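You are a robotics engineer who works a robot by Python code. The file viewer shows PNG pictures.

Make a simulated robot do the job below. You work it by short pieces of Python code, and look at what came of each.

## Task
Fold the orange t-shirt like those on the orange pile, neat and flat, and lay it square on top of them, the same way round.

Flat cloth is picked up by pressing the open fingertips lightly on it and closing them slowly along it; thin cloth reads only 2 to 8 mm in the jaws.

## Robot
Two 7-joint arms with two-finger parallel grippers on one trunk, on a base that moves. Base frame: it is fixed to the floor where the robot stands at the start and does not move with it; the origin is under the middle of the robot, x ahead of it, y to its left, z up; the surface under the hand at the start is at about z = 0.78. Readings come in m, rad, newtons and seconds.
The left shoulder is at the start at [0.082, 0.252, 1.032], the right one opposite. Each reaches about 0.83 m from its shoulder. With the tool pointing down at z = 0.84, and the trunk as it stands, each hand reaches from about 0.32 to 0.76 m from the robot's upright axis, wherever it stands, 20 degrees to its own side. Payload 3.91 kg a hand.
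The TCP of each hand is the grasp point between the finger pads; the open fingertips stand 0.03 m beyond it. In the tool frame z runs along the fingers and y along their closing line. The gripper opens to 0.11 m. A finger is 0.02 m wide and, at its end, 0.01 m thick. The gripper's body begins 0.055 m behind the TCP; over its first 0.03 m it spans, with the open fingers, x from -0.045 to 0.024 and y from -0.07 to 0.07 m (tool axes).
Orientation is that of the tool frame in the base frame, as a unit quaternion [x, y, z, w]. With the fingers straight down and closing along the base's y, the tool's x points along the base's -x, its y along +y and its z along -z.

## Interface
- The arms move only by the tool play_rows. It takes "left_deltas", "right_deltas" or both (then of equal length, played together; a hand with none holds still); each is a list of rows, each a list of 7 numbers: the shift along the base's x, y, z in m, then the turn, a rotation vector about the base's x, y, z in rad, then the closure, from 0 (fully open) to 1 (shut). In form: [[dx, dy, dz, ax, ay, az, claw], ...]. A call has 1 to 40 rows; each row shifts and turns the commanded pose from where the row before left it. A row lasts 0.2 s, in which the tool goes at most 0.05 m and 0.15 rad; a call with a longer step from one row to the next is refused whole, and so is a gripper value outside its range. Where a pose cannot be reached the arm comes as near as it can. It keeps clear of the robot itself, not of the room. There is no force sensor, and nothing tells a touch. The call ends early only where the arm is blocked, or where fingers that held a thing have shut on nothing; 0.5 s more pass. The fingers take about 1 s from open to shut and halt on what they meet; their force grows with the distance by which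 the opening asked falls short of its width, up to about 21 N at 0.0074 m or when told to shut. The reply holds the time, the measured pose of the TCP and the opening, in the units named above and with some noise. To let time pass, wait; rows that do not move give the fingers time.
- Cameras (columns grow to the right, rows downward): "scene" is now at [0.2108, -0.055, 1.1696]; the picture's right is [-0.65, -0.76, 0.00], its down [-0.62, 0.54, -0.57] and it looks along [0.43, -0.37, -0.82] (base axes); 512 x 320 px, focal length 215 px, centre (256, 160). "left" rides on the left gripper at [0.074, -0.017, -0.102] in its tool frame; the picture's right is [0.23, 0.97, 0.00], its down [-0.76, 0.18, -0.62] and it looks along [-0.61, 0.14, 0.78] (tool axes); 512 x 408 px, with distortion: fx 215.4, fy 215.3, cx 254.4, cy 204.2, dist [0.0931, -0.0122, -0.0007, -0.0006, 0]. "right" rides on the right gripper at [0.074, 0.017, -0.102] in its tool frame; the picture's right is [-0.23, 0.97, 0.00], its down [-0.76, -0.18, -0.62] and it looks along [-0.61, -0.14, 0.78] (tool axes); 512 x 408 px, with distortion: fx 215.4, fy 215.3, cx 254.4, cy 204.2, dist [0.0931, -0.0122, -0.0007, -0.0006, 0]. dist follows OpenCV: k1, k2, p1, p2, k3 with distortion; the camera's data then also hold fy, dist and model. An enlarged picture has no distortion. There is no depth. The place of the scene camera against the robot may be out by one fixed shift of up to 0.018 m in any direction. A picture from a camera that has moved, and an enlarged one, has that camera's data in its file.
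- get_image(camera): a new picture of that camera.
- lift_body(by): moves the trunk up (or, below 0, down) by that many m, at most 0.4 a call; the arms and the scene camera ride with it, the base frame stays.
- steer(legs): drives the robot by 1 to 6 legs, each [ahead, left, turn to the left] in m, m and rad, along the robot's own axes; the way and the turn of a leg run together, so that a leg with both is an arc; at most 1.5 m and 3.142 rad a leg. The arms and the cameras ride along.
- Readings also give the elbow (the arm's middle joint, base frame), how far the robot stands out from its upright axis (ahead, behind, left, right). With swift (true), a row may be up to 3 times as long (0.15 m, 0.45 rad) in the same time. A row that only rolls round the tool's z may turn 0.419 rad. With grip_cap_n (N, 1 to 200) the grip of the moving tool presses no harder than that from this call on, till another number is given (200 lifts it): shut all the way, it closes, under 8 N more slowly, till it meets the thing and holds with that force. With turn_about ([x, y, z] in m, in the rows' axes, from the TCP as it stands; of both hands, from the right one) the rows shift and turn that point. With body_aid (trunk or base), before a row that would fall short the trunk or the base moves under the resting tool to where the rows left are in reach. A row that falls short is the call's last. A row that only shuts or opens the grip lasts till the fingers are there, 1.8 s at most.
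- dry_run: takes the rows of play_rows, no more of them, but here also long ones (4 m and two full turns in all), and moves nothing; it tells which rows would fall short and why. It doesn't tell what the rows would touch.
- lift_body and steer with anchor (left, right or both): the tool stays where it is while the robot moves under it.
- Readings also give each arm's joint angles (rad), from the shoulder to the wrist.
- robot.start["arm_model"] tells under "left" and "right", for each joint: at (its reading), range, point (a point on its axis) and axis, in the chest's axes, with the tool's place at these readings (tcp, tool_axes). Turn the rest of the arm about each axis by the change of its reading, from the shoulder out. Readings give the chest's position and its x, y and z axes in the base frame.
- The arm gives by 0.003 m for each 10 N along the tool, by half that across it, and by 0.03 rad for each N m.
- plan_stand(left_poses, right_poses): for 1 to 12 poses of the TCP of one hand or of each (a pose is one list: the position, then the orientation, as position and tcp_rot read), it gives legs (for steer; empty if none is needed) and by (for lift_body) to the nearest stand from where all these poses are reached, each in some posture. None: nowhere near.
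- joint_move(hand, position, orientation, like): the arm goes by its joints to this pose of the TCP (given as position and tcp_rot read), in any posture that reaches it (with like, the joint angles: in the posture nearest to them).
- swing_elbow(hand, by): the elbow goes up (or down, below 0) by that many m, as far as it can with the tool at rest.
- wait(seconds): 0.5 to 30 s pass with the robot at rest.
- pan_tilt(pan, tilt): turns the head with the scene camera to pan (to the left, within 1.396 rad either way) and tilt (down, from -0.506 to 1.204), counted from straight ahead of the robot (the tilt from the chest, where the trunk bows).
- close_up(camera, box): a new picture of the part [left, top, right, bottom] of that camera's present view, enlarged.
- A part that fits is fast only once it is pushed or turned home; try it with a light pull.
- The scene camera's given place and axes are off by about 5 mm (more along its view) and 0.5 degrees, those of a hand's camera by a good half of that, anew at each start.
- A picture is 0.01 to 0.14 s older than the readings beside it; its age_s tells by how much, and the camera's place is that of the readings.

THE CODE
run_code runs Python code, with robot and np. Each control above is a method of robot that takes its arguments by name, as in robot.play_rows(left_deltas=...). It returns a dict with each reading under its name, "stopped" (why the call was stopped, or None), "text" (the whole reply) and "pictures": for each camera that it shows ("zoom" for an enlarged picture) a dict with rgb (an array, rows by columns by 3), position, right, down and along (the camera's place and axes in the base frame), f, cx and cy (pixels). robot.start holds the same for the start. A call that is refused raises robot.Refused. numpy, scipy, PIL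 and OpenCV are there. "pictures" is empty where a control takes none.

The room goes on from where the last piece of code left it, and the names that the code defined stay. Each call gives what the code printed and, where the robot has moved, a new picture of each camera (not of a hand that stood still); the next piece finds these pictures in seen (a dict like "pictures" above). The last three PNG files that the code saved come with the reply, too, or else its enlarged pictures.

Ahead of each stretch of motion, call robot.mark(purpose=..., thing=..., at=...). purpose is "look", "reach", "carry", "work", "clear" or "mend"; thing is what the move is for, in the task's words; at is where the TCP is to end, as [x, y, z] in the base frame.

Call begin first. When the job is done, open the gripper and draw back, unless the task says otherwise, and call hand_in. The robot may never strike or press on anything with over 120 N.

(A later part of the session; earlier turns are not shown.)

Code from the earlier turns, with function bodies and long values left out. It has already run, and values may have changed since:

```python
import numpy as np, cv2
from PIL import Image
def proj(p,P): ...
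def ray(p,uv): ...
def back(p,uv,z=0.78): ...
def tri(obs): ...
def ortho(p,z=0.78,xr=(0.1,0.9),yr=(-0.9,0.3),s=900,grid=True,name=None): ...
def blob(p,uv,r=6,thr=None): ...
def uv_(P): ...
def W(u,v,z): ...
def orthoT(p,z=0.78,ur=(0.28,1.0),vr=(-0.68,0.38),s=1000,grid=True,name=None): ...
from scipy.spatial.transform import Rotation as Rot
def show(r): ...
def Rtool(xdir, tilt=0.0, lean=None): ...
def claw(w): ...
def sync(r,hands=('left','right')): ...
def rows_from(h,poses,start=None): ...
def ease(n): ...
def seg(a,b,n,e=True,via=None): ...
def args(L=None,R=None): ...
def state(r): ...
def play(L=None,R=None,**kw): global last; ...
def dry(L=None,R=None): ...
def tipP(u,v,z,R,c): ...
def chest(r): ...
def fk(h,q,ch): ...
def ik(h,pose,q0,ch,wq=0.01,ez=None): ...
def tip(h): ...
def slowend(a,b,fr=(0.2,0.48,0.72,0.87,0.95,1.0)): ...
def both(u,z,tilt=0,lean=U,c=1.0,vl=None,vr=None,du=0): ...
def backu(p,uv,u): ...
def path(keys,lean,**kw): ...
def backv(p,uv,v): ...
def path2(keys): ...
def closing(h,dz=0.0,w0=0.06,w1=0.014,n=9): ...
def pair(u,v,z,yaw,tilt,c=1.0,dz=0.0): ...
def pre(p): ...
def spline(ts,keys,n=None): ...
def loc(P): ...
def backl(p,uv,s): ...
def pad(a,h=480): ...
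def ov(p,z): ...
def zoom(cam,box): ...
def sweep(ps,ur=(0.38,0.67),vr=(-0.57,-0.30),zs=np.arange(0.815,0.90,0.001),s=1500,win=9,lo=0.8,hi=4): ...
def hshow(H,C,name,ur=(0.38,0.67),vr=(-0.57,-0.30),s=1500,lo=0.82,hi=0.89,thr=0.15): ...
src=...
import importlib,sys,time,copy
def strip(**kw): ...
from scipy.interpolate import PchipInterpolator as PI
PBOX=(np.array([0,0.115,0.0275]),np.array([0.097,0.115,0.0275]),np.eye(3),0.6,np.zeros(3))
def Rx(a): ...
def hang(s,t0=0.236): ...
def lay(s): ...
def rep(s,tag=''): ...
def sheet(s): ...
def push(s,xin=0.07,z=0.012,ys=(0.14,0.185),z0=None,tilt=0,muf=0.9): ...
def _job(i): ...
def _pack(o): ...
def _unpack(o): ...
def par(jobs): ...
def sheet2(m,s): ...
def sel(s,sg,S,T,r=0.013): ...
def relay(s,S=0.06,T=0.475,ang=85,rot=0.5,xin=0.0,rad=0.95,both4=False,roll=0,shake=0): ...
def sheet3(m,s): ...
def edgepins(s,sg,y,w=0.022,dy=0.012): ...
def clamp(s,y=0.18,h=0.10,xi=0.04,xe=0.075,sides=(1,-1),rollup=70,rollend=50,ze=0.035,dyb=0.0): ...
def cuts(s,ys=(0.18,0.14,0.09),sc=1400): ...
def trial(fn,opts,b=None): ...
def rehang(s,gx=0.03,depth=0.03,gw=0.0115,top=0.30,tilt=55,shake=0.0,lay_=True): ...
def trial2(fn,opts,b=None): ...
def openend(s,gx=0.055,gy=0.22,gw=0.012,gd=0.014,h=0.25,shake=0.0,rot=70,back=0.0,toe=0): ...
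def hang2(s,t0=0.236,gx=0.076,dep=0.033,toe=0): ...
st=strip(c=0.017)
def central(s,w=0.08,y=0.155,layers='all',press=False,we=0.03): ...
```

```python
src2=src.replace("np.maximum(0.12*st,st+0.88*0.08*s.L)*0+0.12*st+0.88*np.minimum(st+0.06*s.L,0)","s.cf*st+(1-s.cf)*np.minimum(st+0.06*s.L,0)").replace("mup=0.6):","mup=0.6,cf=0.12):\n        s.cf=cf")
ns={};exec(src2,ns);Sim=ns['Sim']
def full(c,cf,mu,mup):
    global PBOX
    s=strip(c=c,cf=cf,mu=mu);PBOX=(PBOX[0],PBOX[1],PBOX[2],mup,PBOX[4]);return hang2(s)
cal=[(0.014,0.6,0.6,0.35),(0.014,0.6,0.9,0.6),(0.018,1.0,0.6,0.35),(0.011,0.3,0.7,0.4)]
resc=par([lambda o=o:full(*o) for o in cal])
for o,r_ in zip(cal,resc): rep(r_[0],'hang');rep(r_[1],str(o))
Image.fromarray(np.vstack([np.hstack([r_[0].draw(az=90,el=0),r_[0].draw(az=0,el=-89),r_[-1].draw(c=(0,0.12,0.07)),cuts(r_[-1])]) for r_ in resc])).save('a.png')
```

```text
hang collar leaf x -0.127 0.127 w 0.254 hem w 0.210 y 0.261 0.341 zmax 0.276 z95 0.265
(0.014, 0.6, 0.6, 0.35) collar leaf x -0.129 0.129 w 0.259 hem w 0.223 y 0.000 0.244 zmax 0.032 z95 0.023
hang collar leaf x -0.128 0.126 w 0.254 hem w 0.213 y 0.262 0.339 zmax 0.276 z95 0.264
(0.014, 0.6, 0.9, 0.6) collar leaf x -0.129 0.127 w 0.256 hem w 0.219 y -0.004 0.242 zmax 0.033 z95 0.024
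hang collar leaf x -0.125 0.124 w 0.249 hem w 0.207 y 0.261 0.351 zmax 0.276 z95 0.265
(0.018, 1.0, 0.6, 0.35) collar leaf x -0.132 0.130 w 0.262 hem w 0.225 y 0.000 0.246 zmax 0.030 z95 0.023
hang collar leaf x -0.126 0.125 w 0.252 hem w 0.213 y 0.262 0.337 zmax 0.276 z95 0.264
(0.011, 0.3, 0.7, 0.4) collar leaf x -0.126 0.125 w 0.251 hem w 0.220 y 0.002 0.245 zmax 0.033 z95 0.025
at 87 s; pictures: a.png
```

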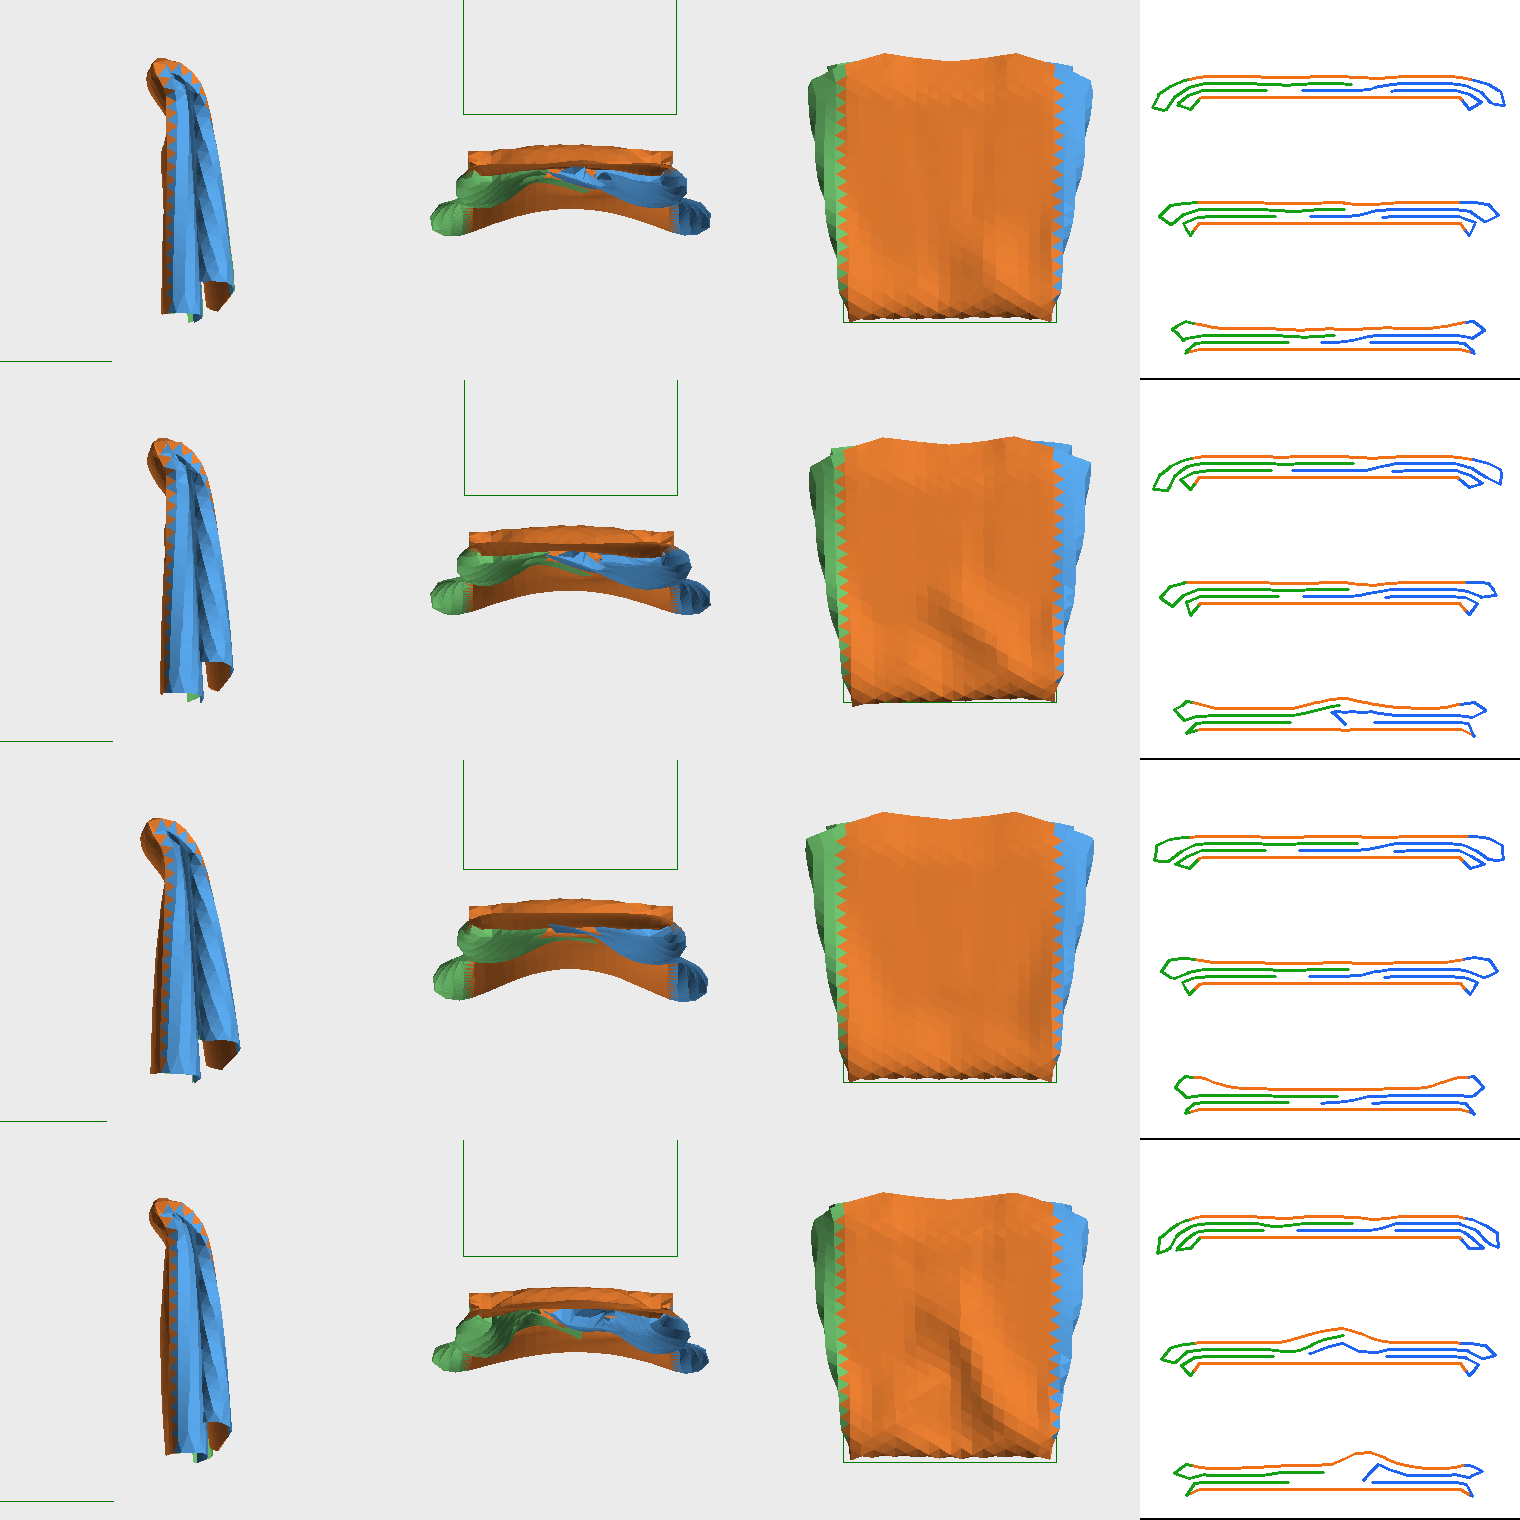

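```python
def full(c,cf,mu,mup):
    global PBOX
    s=strip(c=c,cf=cf,mu=mu);PBOX=(PBOX[0],PBOX[1],PBOX[2],mup,PBOX[4]);return hang2(s,gx=0.063)
B=[r_[1] for r_ in par([lambda o=o:full(*o) for o in [(0.018,1.0,0.6,0.35),(0.014,0.6,0.9,0.6)]])]
for b in B: rep(b,'base')
def rehang2(s,gx=0.04,sq=0.0,toe=0,cup=0,un=(0.55,0.85),depth=0.032,top=0.31):
    y0=s.x[:,1].min();x=s.x
    pin=np.nonzero((np.abs(np.abs(x[:,0])-gx)<0.0115)&(x[:,1]<y0+depth+0.005))[0]
    zc=x[pin,2].mean();o=np.array([0,y0+depth,zc]);l=x[pin]-o;l2=l*[1,1,0.75]
    s.run(0.2,pin,lambda a:o+l+(l2-l)*a);loc=l2@Rx(-90).T
    def L(k):
        out=loc.copy()
        for sg in(1,-1):
            m=loc[:,0]*sg>0;c=np.array([sg*gx,0,0.0])
            R=Rot.from_rotvec([0,sg*np.radians(toe*k),0]).as_matrix()@Rot.from_rotvec([0,0,sg*np.radians(cup*k)]).as_matrix()
            out[m]=c-[sg*sq*k,0,0]+(loc[m]-c)@R.T
        return out
    f=PI([0,0.25,0.65,1],[[o[1],zc,90,0],[o[1]+0.04,zc+0.07,70,0],[0.20,0.26,55,0.6],[0.295,top,55,1]])
    s.run(1.8,pin,lambda a:L(f(a)[3])@Rx(f(a)[2]).T+[0,f(a)[0],f(a)[1]]);P=s.x[pin].copy();s.run(0.5,pin,lambda a:P)
    m=copy.deepcopy(s)
    K=np.array([(0.70,0.78+top,55),(0.70,1.017,56),(0.66,1.007,55),(0.615,0.98,54),(0.565,0.943,52),(0.505,0.897,50),(0.465,0.871,47),(0.433,0.854,45)])-[0.405,0.78,0]
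    g=PI(np.linspace(0,1,len(K)),K);kk=lambda a:1-np.clip((a-un[0])/(un[1]-un[0]),0,1)
    s.run(3.0,pin,lambda a:L(kk(a))@Rx(g(a)[2]).T+[0,g(a)[0],g(a)[1]]);s.run(0.5);return m,s
def batch(fn,opts,name='a.png'):
    jobs=[(o,k) for o in opts for k in range(len(B))]
    res=par([lambda o=o,k=k:fn(copy.deepcopy(B[k]),**o) for o,k in jobs])
    for (o,k),r_ in zip(jobs,res): rep(r_[-1],str((o,k)))
    T=[np.hstack([r_[-1].draw(c=(0,0.12,0.07)),cuts(r_[-1])]) for r_ in res]
    Image.fromarray(np.vstack([np.hstack(T[i:i+2]) for i in range(0,len(T),2)])).save(name);return res
t0=time.time()
res=batch(rehang2,[dict(gx=0.04),dict(gx=0.06,sq=0.025),dict(gx=0.05,toe=25),dict(gx=0.06,sq=0.02,toe=20)]);print(time.time()-t0)
```

```text
base collar leaf x -0.125 0.120 w 0.245 hem w 0.207 y -0.000 0.245 zmax 0.031 z95 0.024
base collar leaf x -0.128 0.126 w 0.254 hem w 0.219 y -0.000 0.244 zmax 0.032 z95 0.023
({'gx': 0.04}, 0) collar leaf x -0.122 0.120 w 0.241 hem w 0.193 y 0.002 0.249 zmax 0.030 z95 0.025
({'gx': 0.04}, 1) collar leaf x -0.113 0.113 w 0.227 hem w 0.198 y -0.001 0.246 zmax 0.033 z95 0.025
({'gx': 0.06, 'sq': 0.025}, 0) collar leaf x -0.130 0.127 w 0.257 hem w 0.207 y 0.001 0.248 zmax 0.029 z95 0.023
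({'gx': 0.06, 'sq': 0.025}, 1) collar leaf x -0.117 0.117 w 0.233 hem w 0.200 y -0.001 0.245 zmax 0.033 z95 0.025
({'gx': 0.05, 'toe': 25}, 0) collar leaf x -0.121 0.128 w 0.249 hem w 0.197 y 0.001 0.248 zmax 0.030 z95 0.022
({'gx': 0.05, 'toe': 25}, 1) collar leaf x -0.115 0.118 w 0.233 hem w 0.206 y 0.000 0.244 zmax 0.031 z95 0.024
({'gx': 0.06, 'sq': 0.02, 'toe': 20}, 0) collar leaf x -0.127 0.131 w 0.258 hem w 0.211 y 0.001 0.249 zmax 0.030 z95 0.024
({'gx': 0.06, 'sq': 0.02, 'toe': 20}, 1) collar leaf x -0.127 0.114 w 0.241 hem w 0.209 y 0.002 0.247 zmax 0.033 z95 0.025
113.91615438461304
at 87 s; pictures: a.png
```

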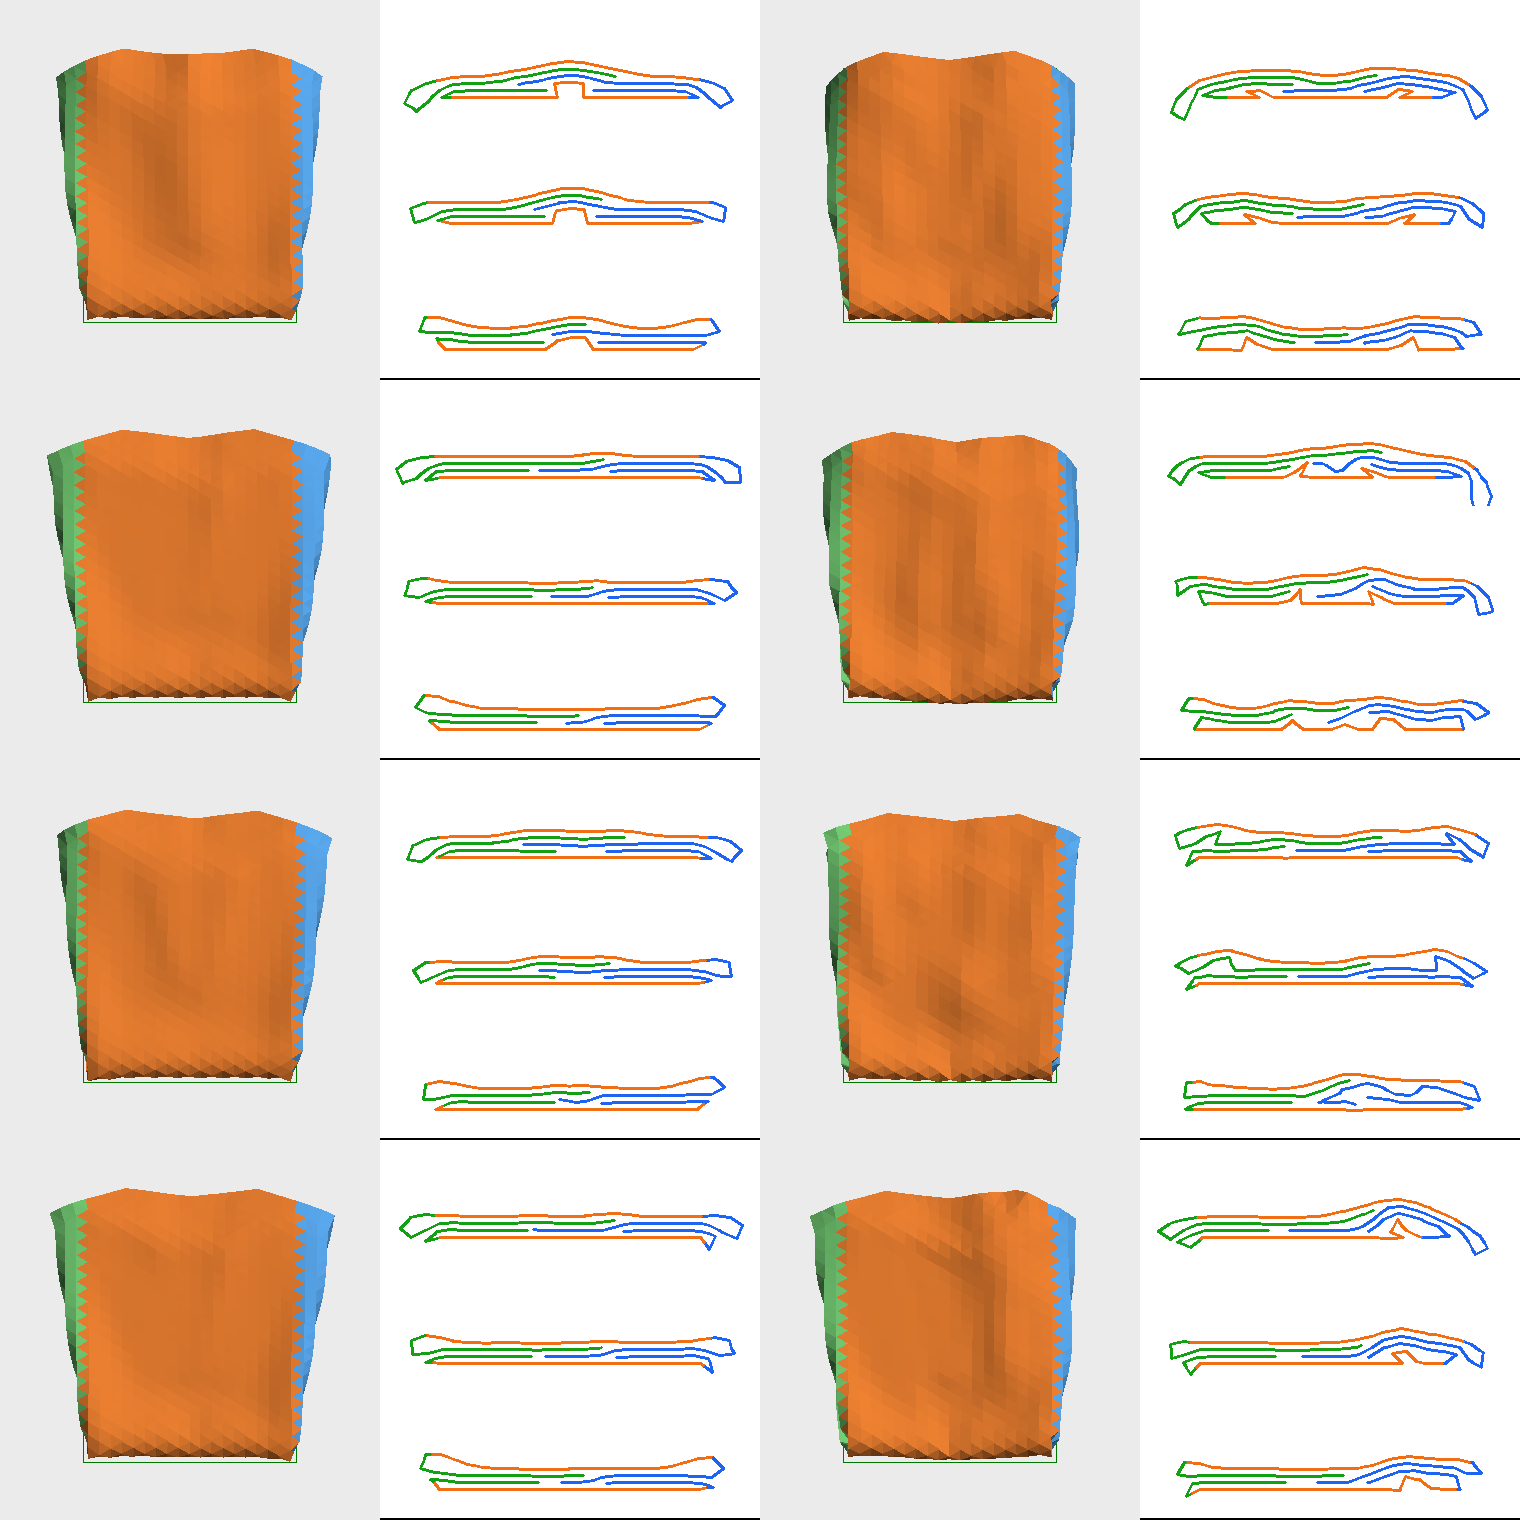

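```python
def central2(s,w=0.08,y=0.165,layers='all',press=False,we=0.03,xc=0.0):
    x=s.x;m=(np.abs(np.abs(x[:,0]-xc)-w/2-0.005)<0.009)&(np.abs(x[:,1]-y)<0.013)
    top=s.X[:,1]>0.25;flap=np.abs(s.X[:,0])>0.098
    if layers=='top':m&=top
    if layers=='nohem':m&=top|flap
    pin=np.nonzero(m)[0];x0=x[pin].copy();sg=np.sign(x0[:,0]-xc)
    s.v[:,2]+=0.35*np.exp(-((x[:,0]-xc)/0.02)**2)*(x[:,1]>0.08)*(top|(layers=='all')|(flap&(layers=='nohem')))
    s.run(1.0,pin,lambda a:x0-np.c_[sg*(w-we)/2*np.sqrt(a),0*sg,0*sg]);mid=copy.deepcopy(s);s.run(0.8)
    if press:
        zt=s.x[:,2].max()+0.005;f=PI([0,0.5,0.6,1],[zt,0.055+0.021,0.055+0.021,zt])
        s.run(1.4,fing=lambda a:[(np.array([xc,y,float(f(a))+0.03]),np.array([0.011,0.02,0.03]),np.eye(3),0.9)]);s.run(0.3)
    return mid,s
res=batch(central2,[dict(w=0.07),dict(w=0.09),dict(w=0.09,press=True),dict(w=0.09,layers='nohem')])
```

```text
({'w': 0.07}, 0) collar leaf x -0.125 0.119 w 0.244 hem w 0.206 y 0.002 0.247 zmax 0.031 z95 0.024
({'w': 0.07}, 1) collar leaf x -0.119 0.123 w 0.241 hem w 0.211 y 0.001 0.244 zmax 0.033 z95 0.026
({'w': 0.09}, 0) collar leaf x -0.127 0.107 w 0.234 hem w 0.196 y -0.000 0.249 zmax 0.031 z95 0.025
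({'w': 0.09}, 1) collar leaf x -0.101 0.100 w 0.201 hem w 0.192 y 0.001 0.244 zmax 0.056 z95 0.037
({'w': 0.09, 'press': True}, 0) collar leaf x -0.126 0.108 w 0.234 hem w 0.196 y -0.000 0.249 zmax 0.031 z95 0.025
({'w': 0.09, 'press': True}, 1) collar leaf x -0.105 0.103 w 0.208 hem w 0.192 y 0.002 0.245 zmax 0.050 z95 0.033
({'w': 0.09, 'layers': 'nohem'}, 0) collar leaf x -0.109 0.108 w 0.218 hem w 0.188 y 0.003 0.247 zmax 0.042 z95 0.029
({'w': 0.09, 'layers': 'nohem'}, 1) collar leaf x -0.102 0.098 w 0.200 hem w 0.193 y -0.001 0.242 zmax 0.053 z95 0.036
at 87 s; pictures: a.png
```

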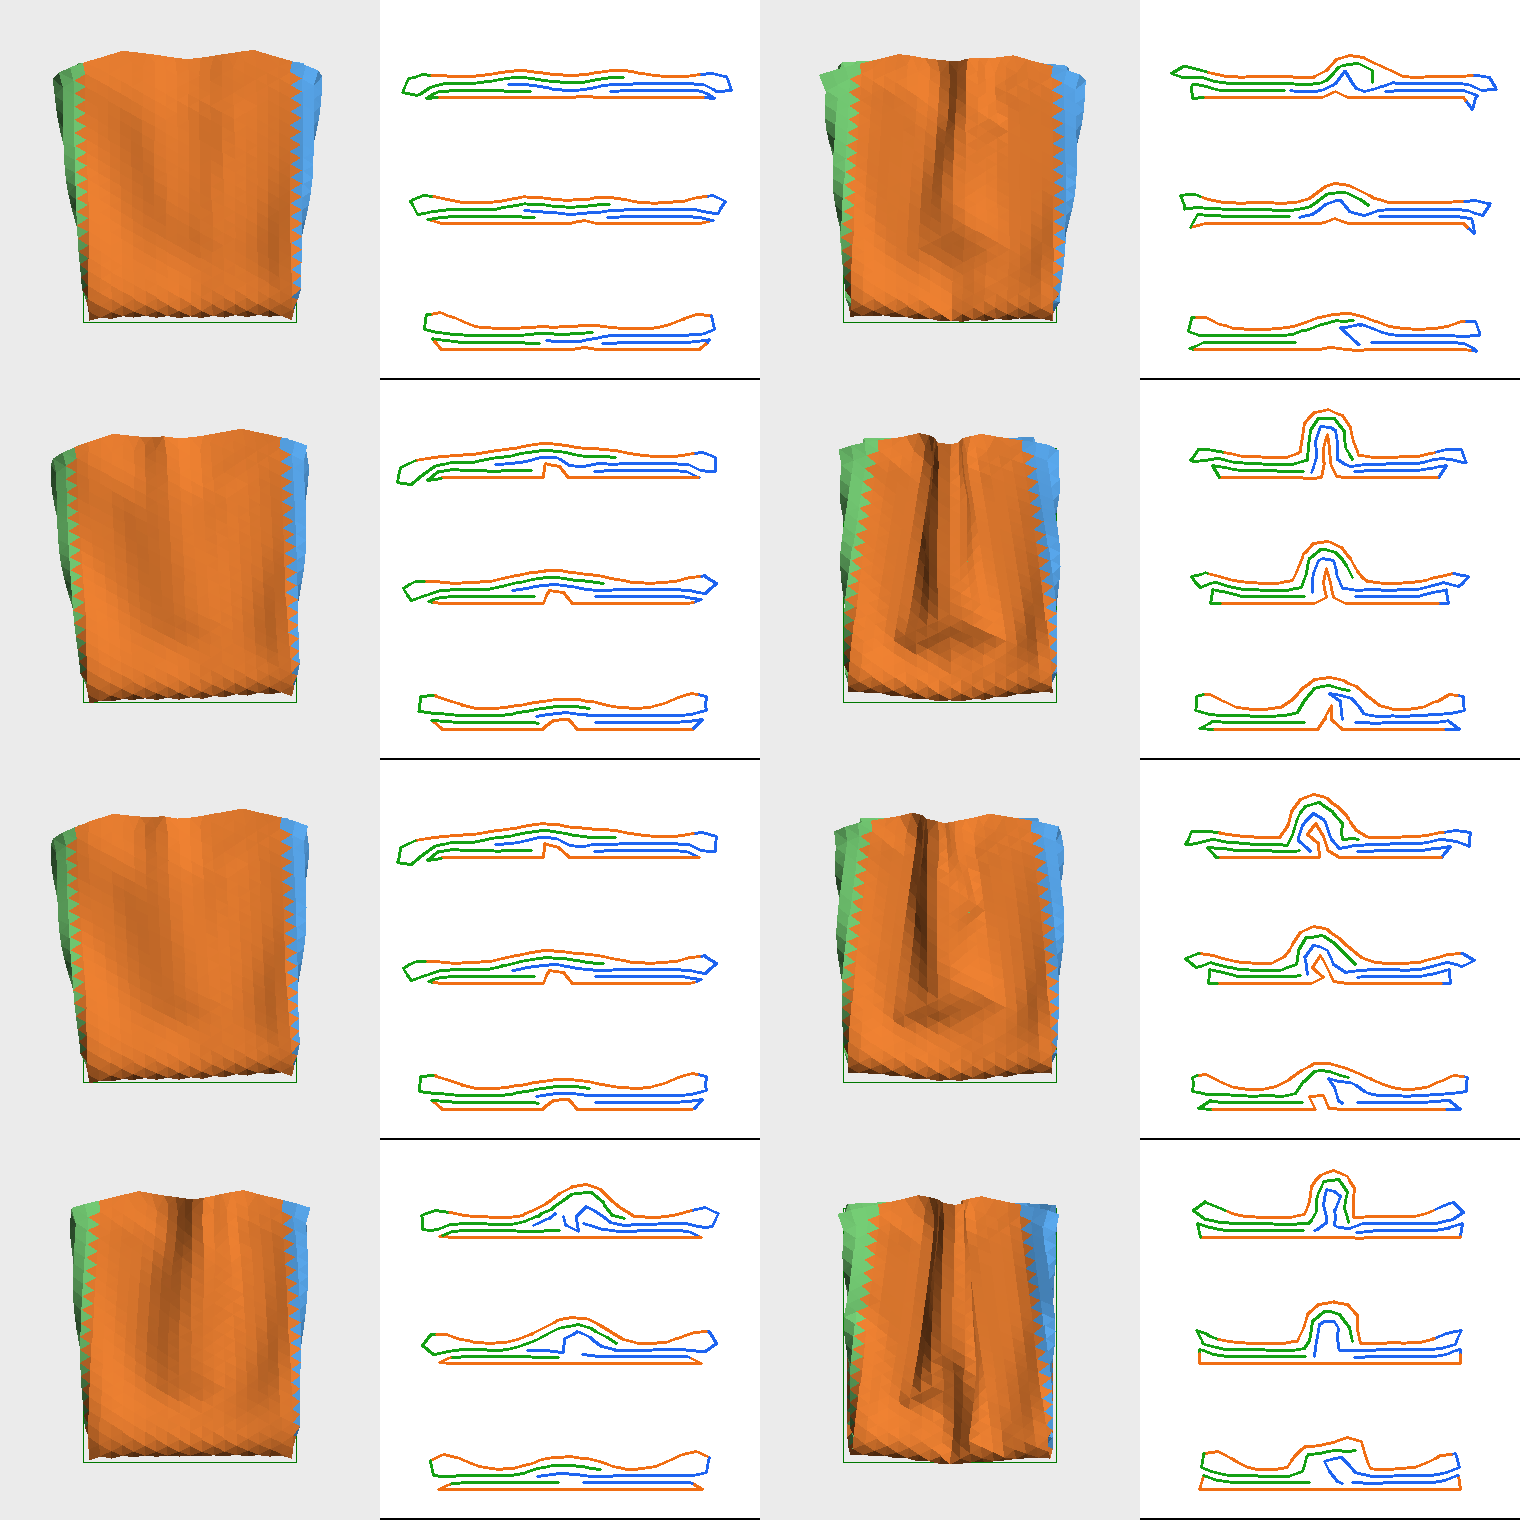

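```python
def tent(s,h=0.06,xin=0.055,z=0.013,ys=(0.13,0.17),S=0.0,T=0.47,muf=0.9,tilt=0):
    pin=np.nonzero(np.linalg.norm(s.X-[S,T],axis=1)<0.014)[0];x0=s.x[pin].copy();dy=0.23-np.sqrt(0.23**2-h*h)
    up=np.array([0,-dy,h]);s.run(0.8,pin,lambda a:x0+up*a*a*(3-2*a))
    f=PI([0,0.25,0.55,0.62,1],[[0.14,z],[0.11,z],[xin,z],[xin,z],[0.13,z+0.01]])
    def fing(a):
        x,zz=f(a);out=[]
        for sg in(1,-1):
            R=Rot.from_rotvec([0,sg*np.radians(tilt),0]).as_matrix()
            for y in ys: out.append((np.array([sg*x,y,0.055+zz])+R@np.array([sg*0.01,0,0.04]),np.array([0.01,0.006,0.04]),R,muf))
        return out
    s.run(1.2,pin,lambda a:x0+up,fing=lambda a:fing(a*0.6));mid=copy.deepcopy(s);s.run(0.6,pin,lambda a:x0+up,fing=lambda a:fing(0.6+0.4*a))
    s.run(0.8,pin,lambda a:x0+up*(1-a));s.run(0.4);return mid,s
res=batch(tent,[dict(h=0.05),dict(h=0.08),dict(h=0.08,xin=0.04,tilt=40),dict(h=0.11,xin=0.04)])
Image.fromarray(np.vstack([np.hstack([cuts(r_[0]) for r_ in res[i:i+4]]) for i in (0,4)])).save('b.png')
```

```text
({'h': 0.05}, 0) collar leaf x -0.125 0.120 w 0.245 hem w 0.208 y -0.001 0.245 zmax 0.031 z95 0.023
({'h': 0.05}, 1) collar leaf x -0.127 0.127 w 0.254 hem w 0.219 y -0.001 0.242 zmax 0.033 z95 0.023
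({'h': 0.08}, 0) collar leaf x -0.119 0.117 w 0.235 hem w 0.210 y 0.000 0.246 zmax 0.031 z95 0.024
({'h': 0.08}, 1) collar leaf x -0.126 0.126 w 0.252 hem w 0.219 y -0.000 0.243 zmax 0.033 z95 0.023
({'h': 0.08, 'xin': 0.04, 'tilt': 40}, 0) collar leaf x -0.115 0.120 w 0.236 hem w 0.209 y 0.000 0.246 zmax 0.032 z95 0.025
({'h': 0.08, 'xin': 0.04, 'tilt': 40}, 1) collar leaf x -0.116 0.129 w 0.246 hem w 0.211 y 0.001 0.244 zmax 0.032 z95 0.023
({'h': 0.11, 'xin': 0.04}, 0) collar leaf x -0.109 0.119 w 0.228 hem w 0.210 y 0.002 0.248 zmax 0.032 z95 0.024
({'h': 0.11, 'xin': 0.04}, 1) collar leaf x -0.101 0.095 w 0.196 hem w 0.221 y -0.001 0.239 zmax 0.044 z95 0.032
at 87 s; pictures: a.png, b.png
```

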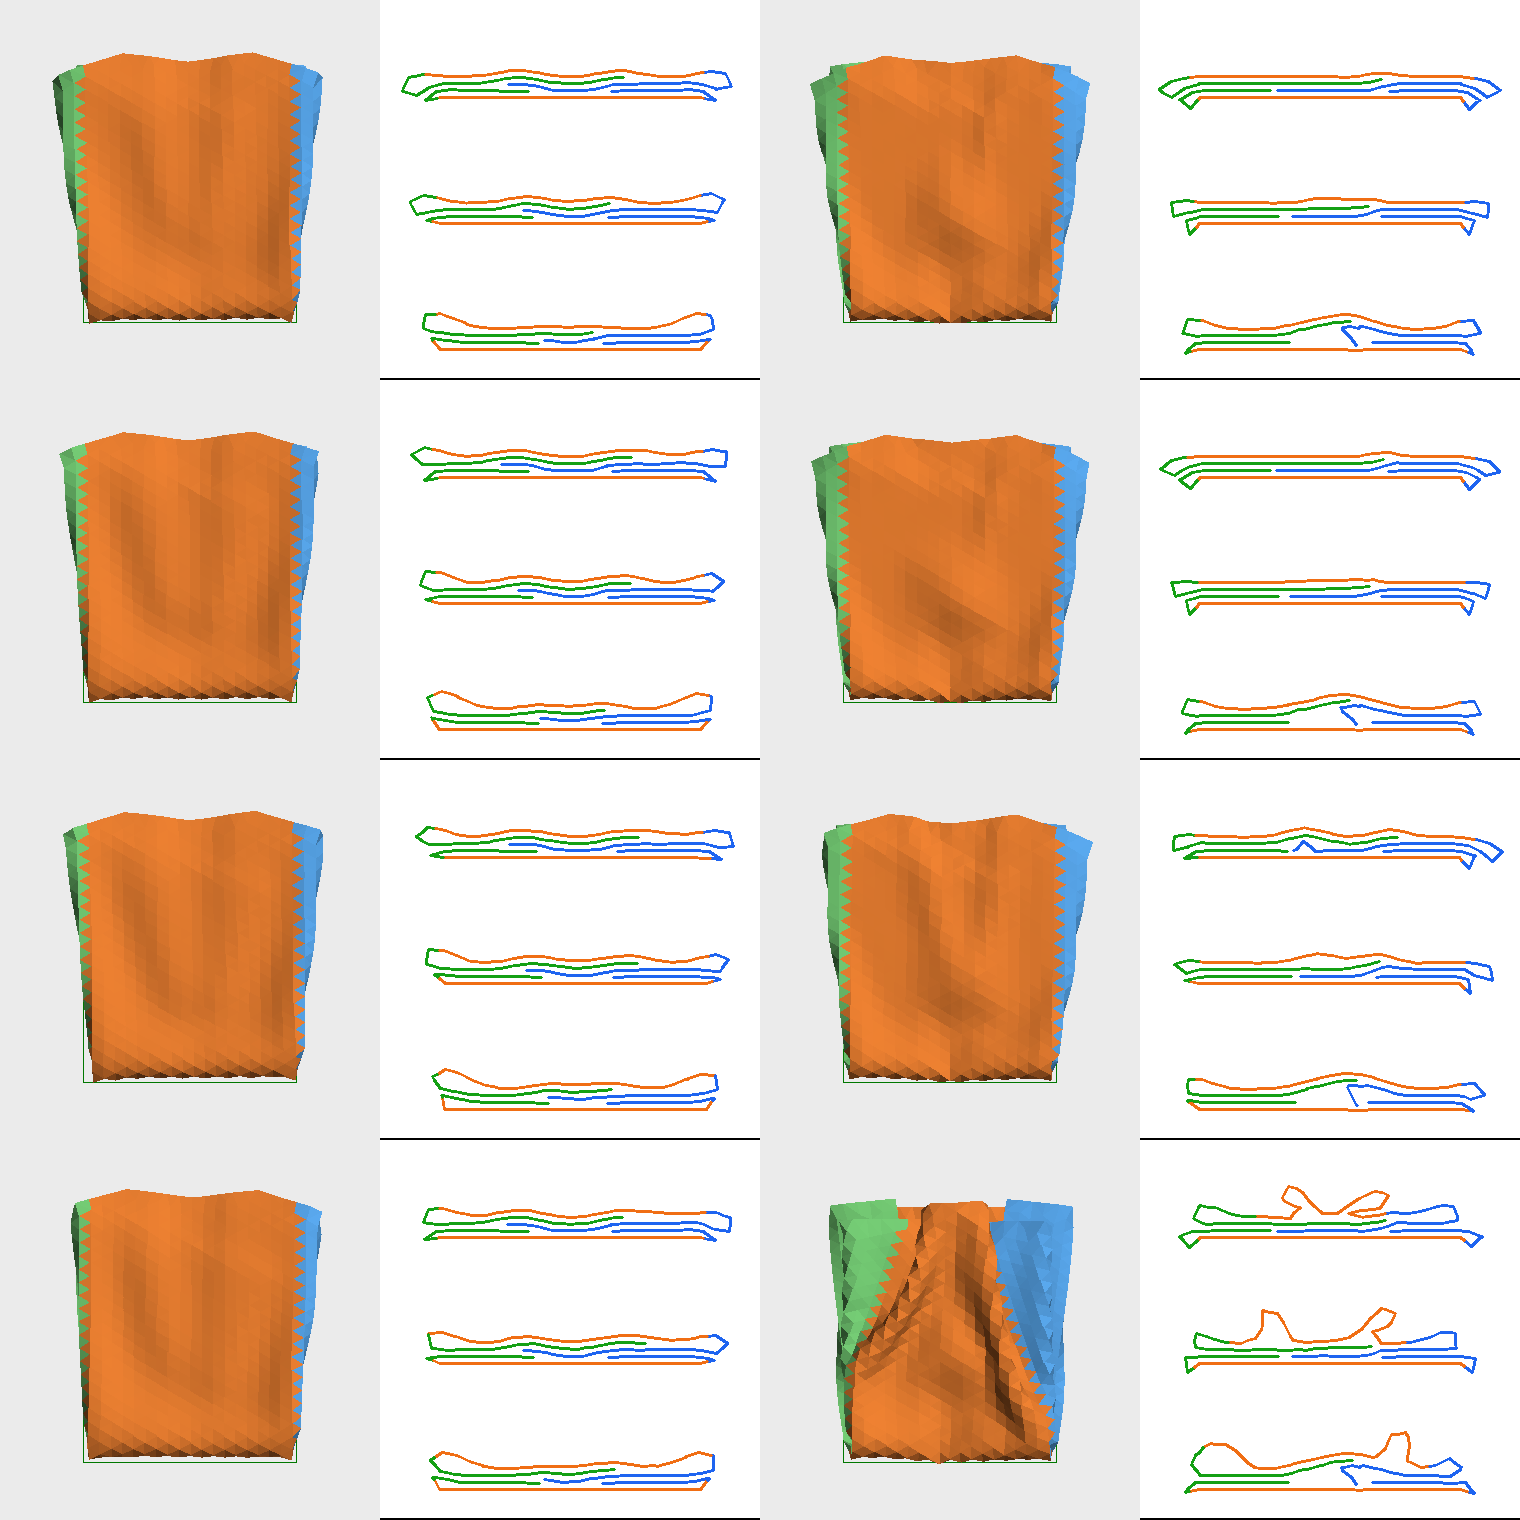

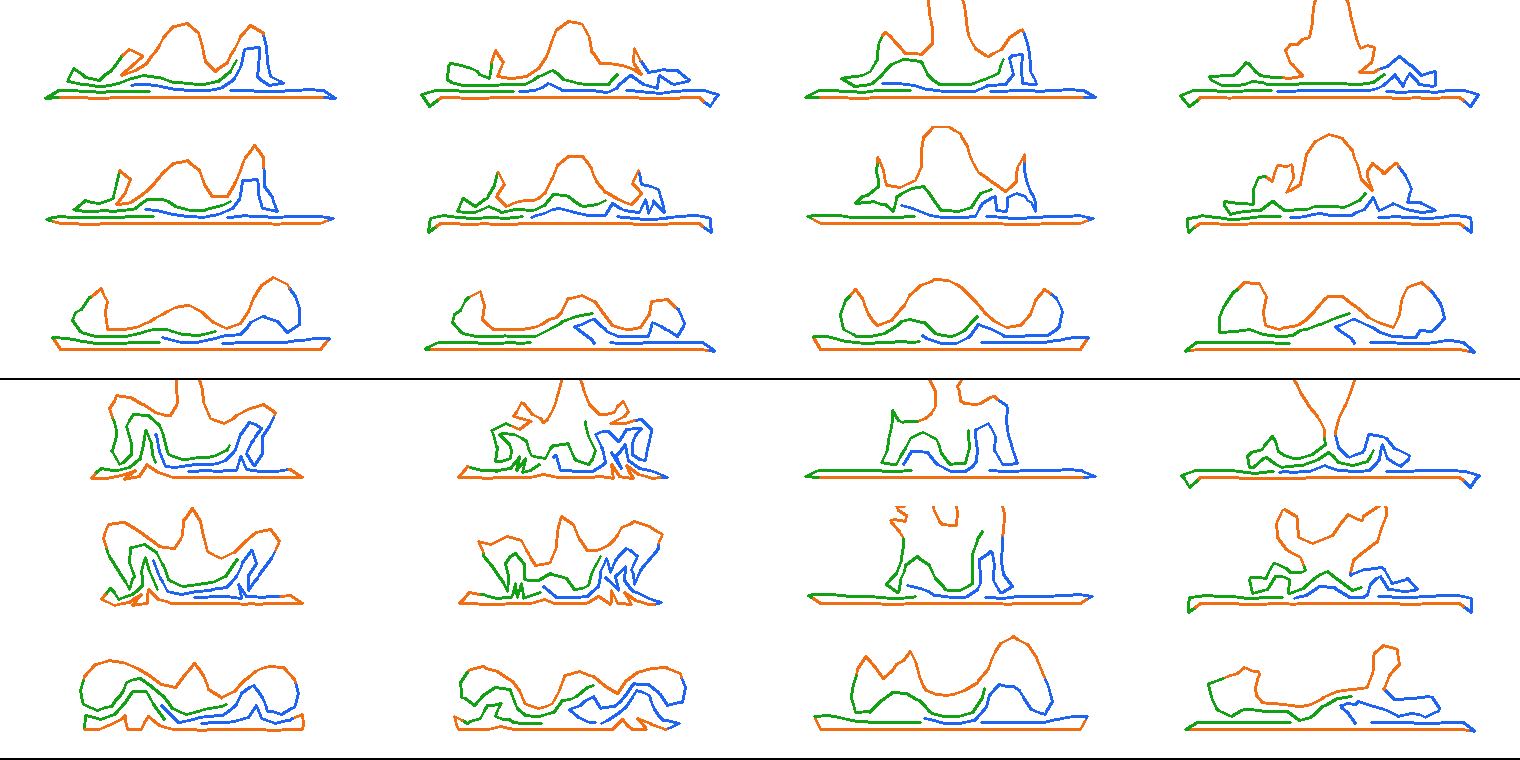

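```python
B=[r_[1] for r_ in resc]
def rehang3(s,gx=0.04,tilt=55,depth=0.032,top=0.31,shake=0.0,start=0.70,cup=0,toe=0):
    y0=s.x[:,1].min();x=s.x
    pin=np.nonzero((np.abs(np.abs(x[:,0])-gx)<0.0115)&(x[:,1]<y0+depth+0.005))[0]
    zc=x[pin,2].mean();o=np.array([0,y0+depth,zc]);l=x[pin]-o;l2=l*[1,1,0.75]
    s.run(0.2,pin,lambda a:o+l+(l2-l)*a);loc=l2@Rx(-90).T
    def L(k):
        out=loc.copy()
        for sg in(1,-1):
            m=loc[:,0]*sg>0;c=np.array([sg*gx,0,0.0])
            R=Rot.from_rotvec([0,sg*np.radians(toe*k),0]).as_matrix()@Rot.from_rotvec([0,0,sg*np.radians(cup*k)]).as_matrix()
            out[m]=c+(loc[m]-c)@R.T
        return out
    f=PI([0,0.25,0.65,1],[[o[1],zc,90,0],[o[1]+0.04,zc+0.07,(90+tilt)/2,0],[0.20,0.26,tilt,0.6],[start-0.405,top,tilt,1]])
    s.run(1.8,pin,lambda a:L(f(a)[3])@Rx(f(a)[2]).T+[0,f(a)[0],f(a)[1]]);P=s.x[pin].copy();s.run(0.6,pin,lambda a:P+[0,0,shake*(1-np.cos(6*np.pi*a))/2])
    m=copy.deepcopy(s)
    K=np.array([(start,0.78+top,tilt,1),(start,1.017,tilt,1),(0.66,1.007,tilt,1),(0.615,0.98,tilt,1),(0.565,0.943,(2*tilt+50)/3,0.8),(0.505,0.897,(tilt+100)/3,0.3),(0.465,0.871,50,0),(0.433,0.854,55,0)])-[0.405,0.78,0,0]
    g=PI(np.linspace(0,1,len(K)),K)
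    s.run(3.0,pin,lambda a:L(g(a)[3])@Rx(g(a)[2]).T+[0,g(a)[0],g(a)[1]]);s.run(0.5);return m,s
def batch(fn,opts,name='a.png'):
    jobs=[(o,k) for o in opts for k in range(len(B))]
    res=par([lambda o=o,k=k:fn(copy.deepcopy(B[k]),**o) for o,k in jobs])
    for (o,k),r_ in zip(jobs,res): rep(r_[-1],str((o,k)))
    T=[cv2.resize(np.hstack([r_[-1].draw(c=(0,0.12,0.07)),cuts(r_[-1])]),None,fx=0.55,fy=0.55,interpolation=cv2.INTER_AREA) for r_ in res]
    Image.fromarray(np.vstack([np.hstack(T[i:i+len(B)]) for i in range(0,len(T),len(B))])).save(name);return res
t0=time.time()
res=batch(rehang3,[dict(gx=0.035),dict(gx=0.035,tilt=15)]);print(time.time()-t0)
```

```text
({'gx': 0.035}, 0) collar leaf x -0.117 0.114 w 0.231 hem w 0.192 y 0.002 0.249 zmax 0.030 z95 0.024
({'gx': 0.035}, 1) collar leaf x -0.115 0.119 w 0.234 hem w 0.192 y 0.001 0.249 zmax 0.032 z95 0.026
({'gx': 0.035}, 2) collar leaf x -0.123 0.120 w 0.243 hem w 0.197 y 0.002 0.248 zmax 0.032 z95 0.025
({'gx': 0.035}, 3) collar leaf x -0.118 0.117 w 0.235 hem w 0.180 y 0.006 0.252 zmax 0.036 z95 0.029
({'gx': 0.035, 'tilt': 15}, 0) collar leaf x -0.118 0.130 w 0.248 hem w 0.210 y 0.002 0.250 zmax 0.028 z95 0.023
({'gx': 0.035, 'tilt': 15}, 1) collar leaf x -0.121 0.117 w 0.237 hem w 0.194 y 0.001 0.253 zmax 0.030 z95 0.026
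({'gx': 0.035, 'tilt': 15}, 2) collar leaf x -0.130 0.130 w 0.261 hem w 0.224 y 0.002 0.250 zmax 0.030 z95 0.024
({'gx': 0.035, 'tilt': 15}, 3) collar leaf x -0.118 0.115 w 0.233 hem w 0.188 y 0.006 0.253 zmax 0.044 z95 0.031
115.75054883956909
at 87 s; pictures: a.png
```

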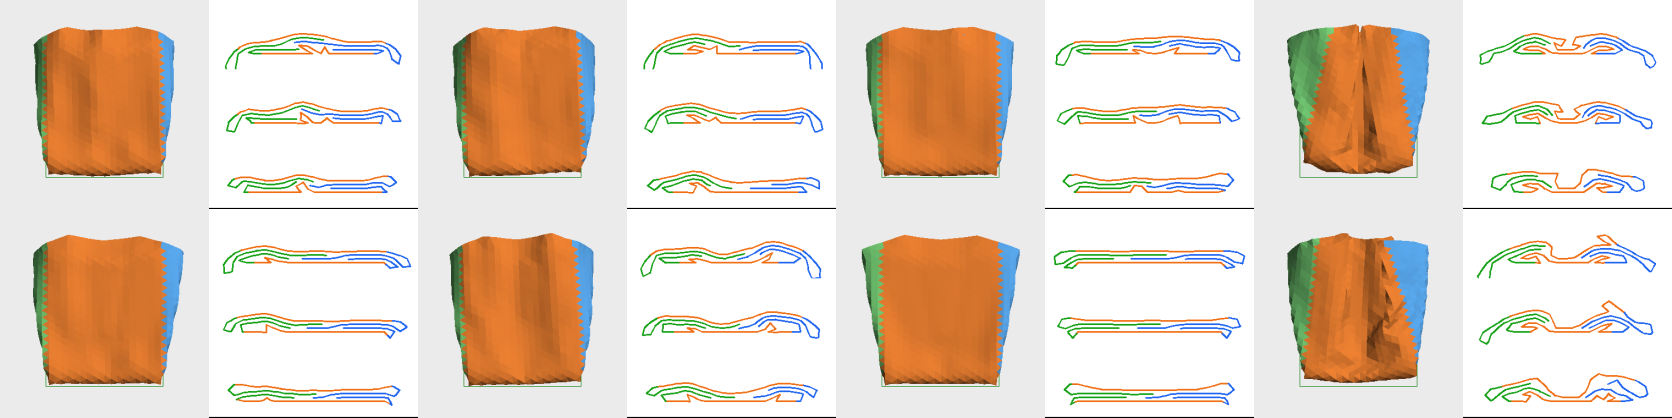

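```python
res2=batch(rehang3,[dict(gx=0.047,tilt=15),dict(gx=0.04,tilt=30,cup=20)]);
```

```text
({'gx': 0.047, 'tilt': 15}, 0) collar leaf x -0.131 0.131 w 0.262 hem w 0.222 y 0.001 0.247 zmax 0.028 z95 0.021
({'gx': 0.047, 'tilt': 15}, 1) collar leaf x -0.121 0.133 w 0.254 hem w 0.209 y -0.001 0.247 zmax 0.028 z95 0.024
({'gx': 0.047, 'tilt': 15}, 2) collar leaf x -0.132 0.131 w 0.263 hem w 0.224 y 0.001 0.248 zmax 0.029 z95 0.023
({'gx': 0.047, 'tilt': 15}, 3) collar leaf x -0.117 0.127 w 0.244 hem w 0.209 y 0.004 0.251 zmax 0.033 z95 0.025
({'gx': 0.04, 'tilt': 30, 'cup': 20}, 0) collar leaf x -0.130 0.127 w 0.257 hem w 0.221 y 0.001 0.248 zmax 0.028 z95 0.021
({'gx': 0.04, 'tilt': 30, 'cup': 20}, 1) collar leaf x -0.127 0.132 w 0.259 hem w 0.214 y 0.005 0.249 zmax 0.028 z95 0.021
({'gx': 0.04, 'tilt': 30, 'cup': 20}, 2) collar leaf x -0.131 0.130 w 0.261 hem w 0.224 y 0.003 0.249 zmax 0.030 z95 0.024
({'gx': 0.04, 'tilt': 30, 'cup': 20}, 3) collar leaf x -0.122 0.118 w 0.240 hem w 0.189 y 0.007 0.253 zmax 0.041 z95 0.031
at 87 s; pictures: a.png
```

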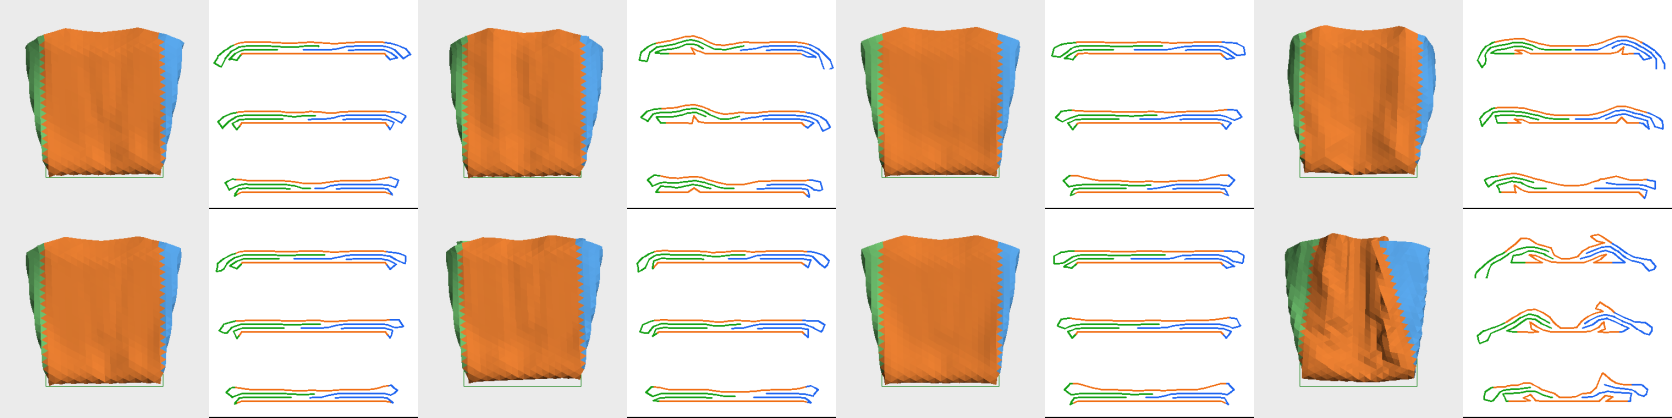

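```python
res3=batch(rehang3,[dict(gx=0.04,tilt=30,cup=-20),dict(gx=0.028,tilt=30,depth=0.04)]);
```

```text
({'gx': 0.04, 'tilt': 30, 'cup': -20}, 0) collar leaf x -0.116 0.115 w 0.232 hem w 0.187 y 0.001 0.250 zmax 0.030 z95 0.027
({'gx': 0.04, 'tilt': 30, 'cup': -20}, 1) collar leaf x -0.116 0.117 w 0.232 hem w 0.192 y 0.002 0.249 zmax 0.030 z95 0.026
({'gx': 0.04, 'tilt': 30, 'cup': -20}, 2) collar leaf x -0.120 0.121 w 0.240 hem w 0.192 y -0.003 0.247 zmax 0.031 z95 0.027
({'gx': 0.04, 'tilt': 30, 'cup': -20}, 3) collar leaf x -0.122 0.117 w 0.239 hem w 0.185 y 0.002 0.251 zmax 0.034 z95 0.029
({'gx': 0.028, 'tilt': 30, 'depth': 0.04}, 0) collar leaf x -0.115 0.114 w 0.229 hem w 0.193 y -0.013 0.238 zmax 0.030 z95 0.026
({'gx': 0.028, 'tilt': 30, 'depth': 0.04}, 1) collar leaf x -0.119 0.121 w 0.240 hem w 0.193 y -0.003 0.249 zmax 0.041 z95 0.029
({'gx': 0.028, 'tilt': 30, 'depth': 0.04}, 2) collar leaf x -0.123 0.120 w 0.242 hem w 0.197 y -0.012 0.236 zmax 0.032 z95 0.027
({'gx': 0.028, 'tilt': 30, 'depth': 0.04}, 3) collar leaf x -0.119 0.121 w 0.239 hem w 0.158 y -0.003 0.257 zmax 0.046 z95 0.038
at 87 s; pictures: a.png
```

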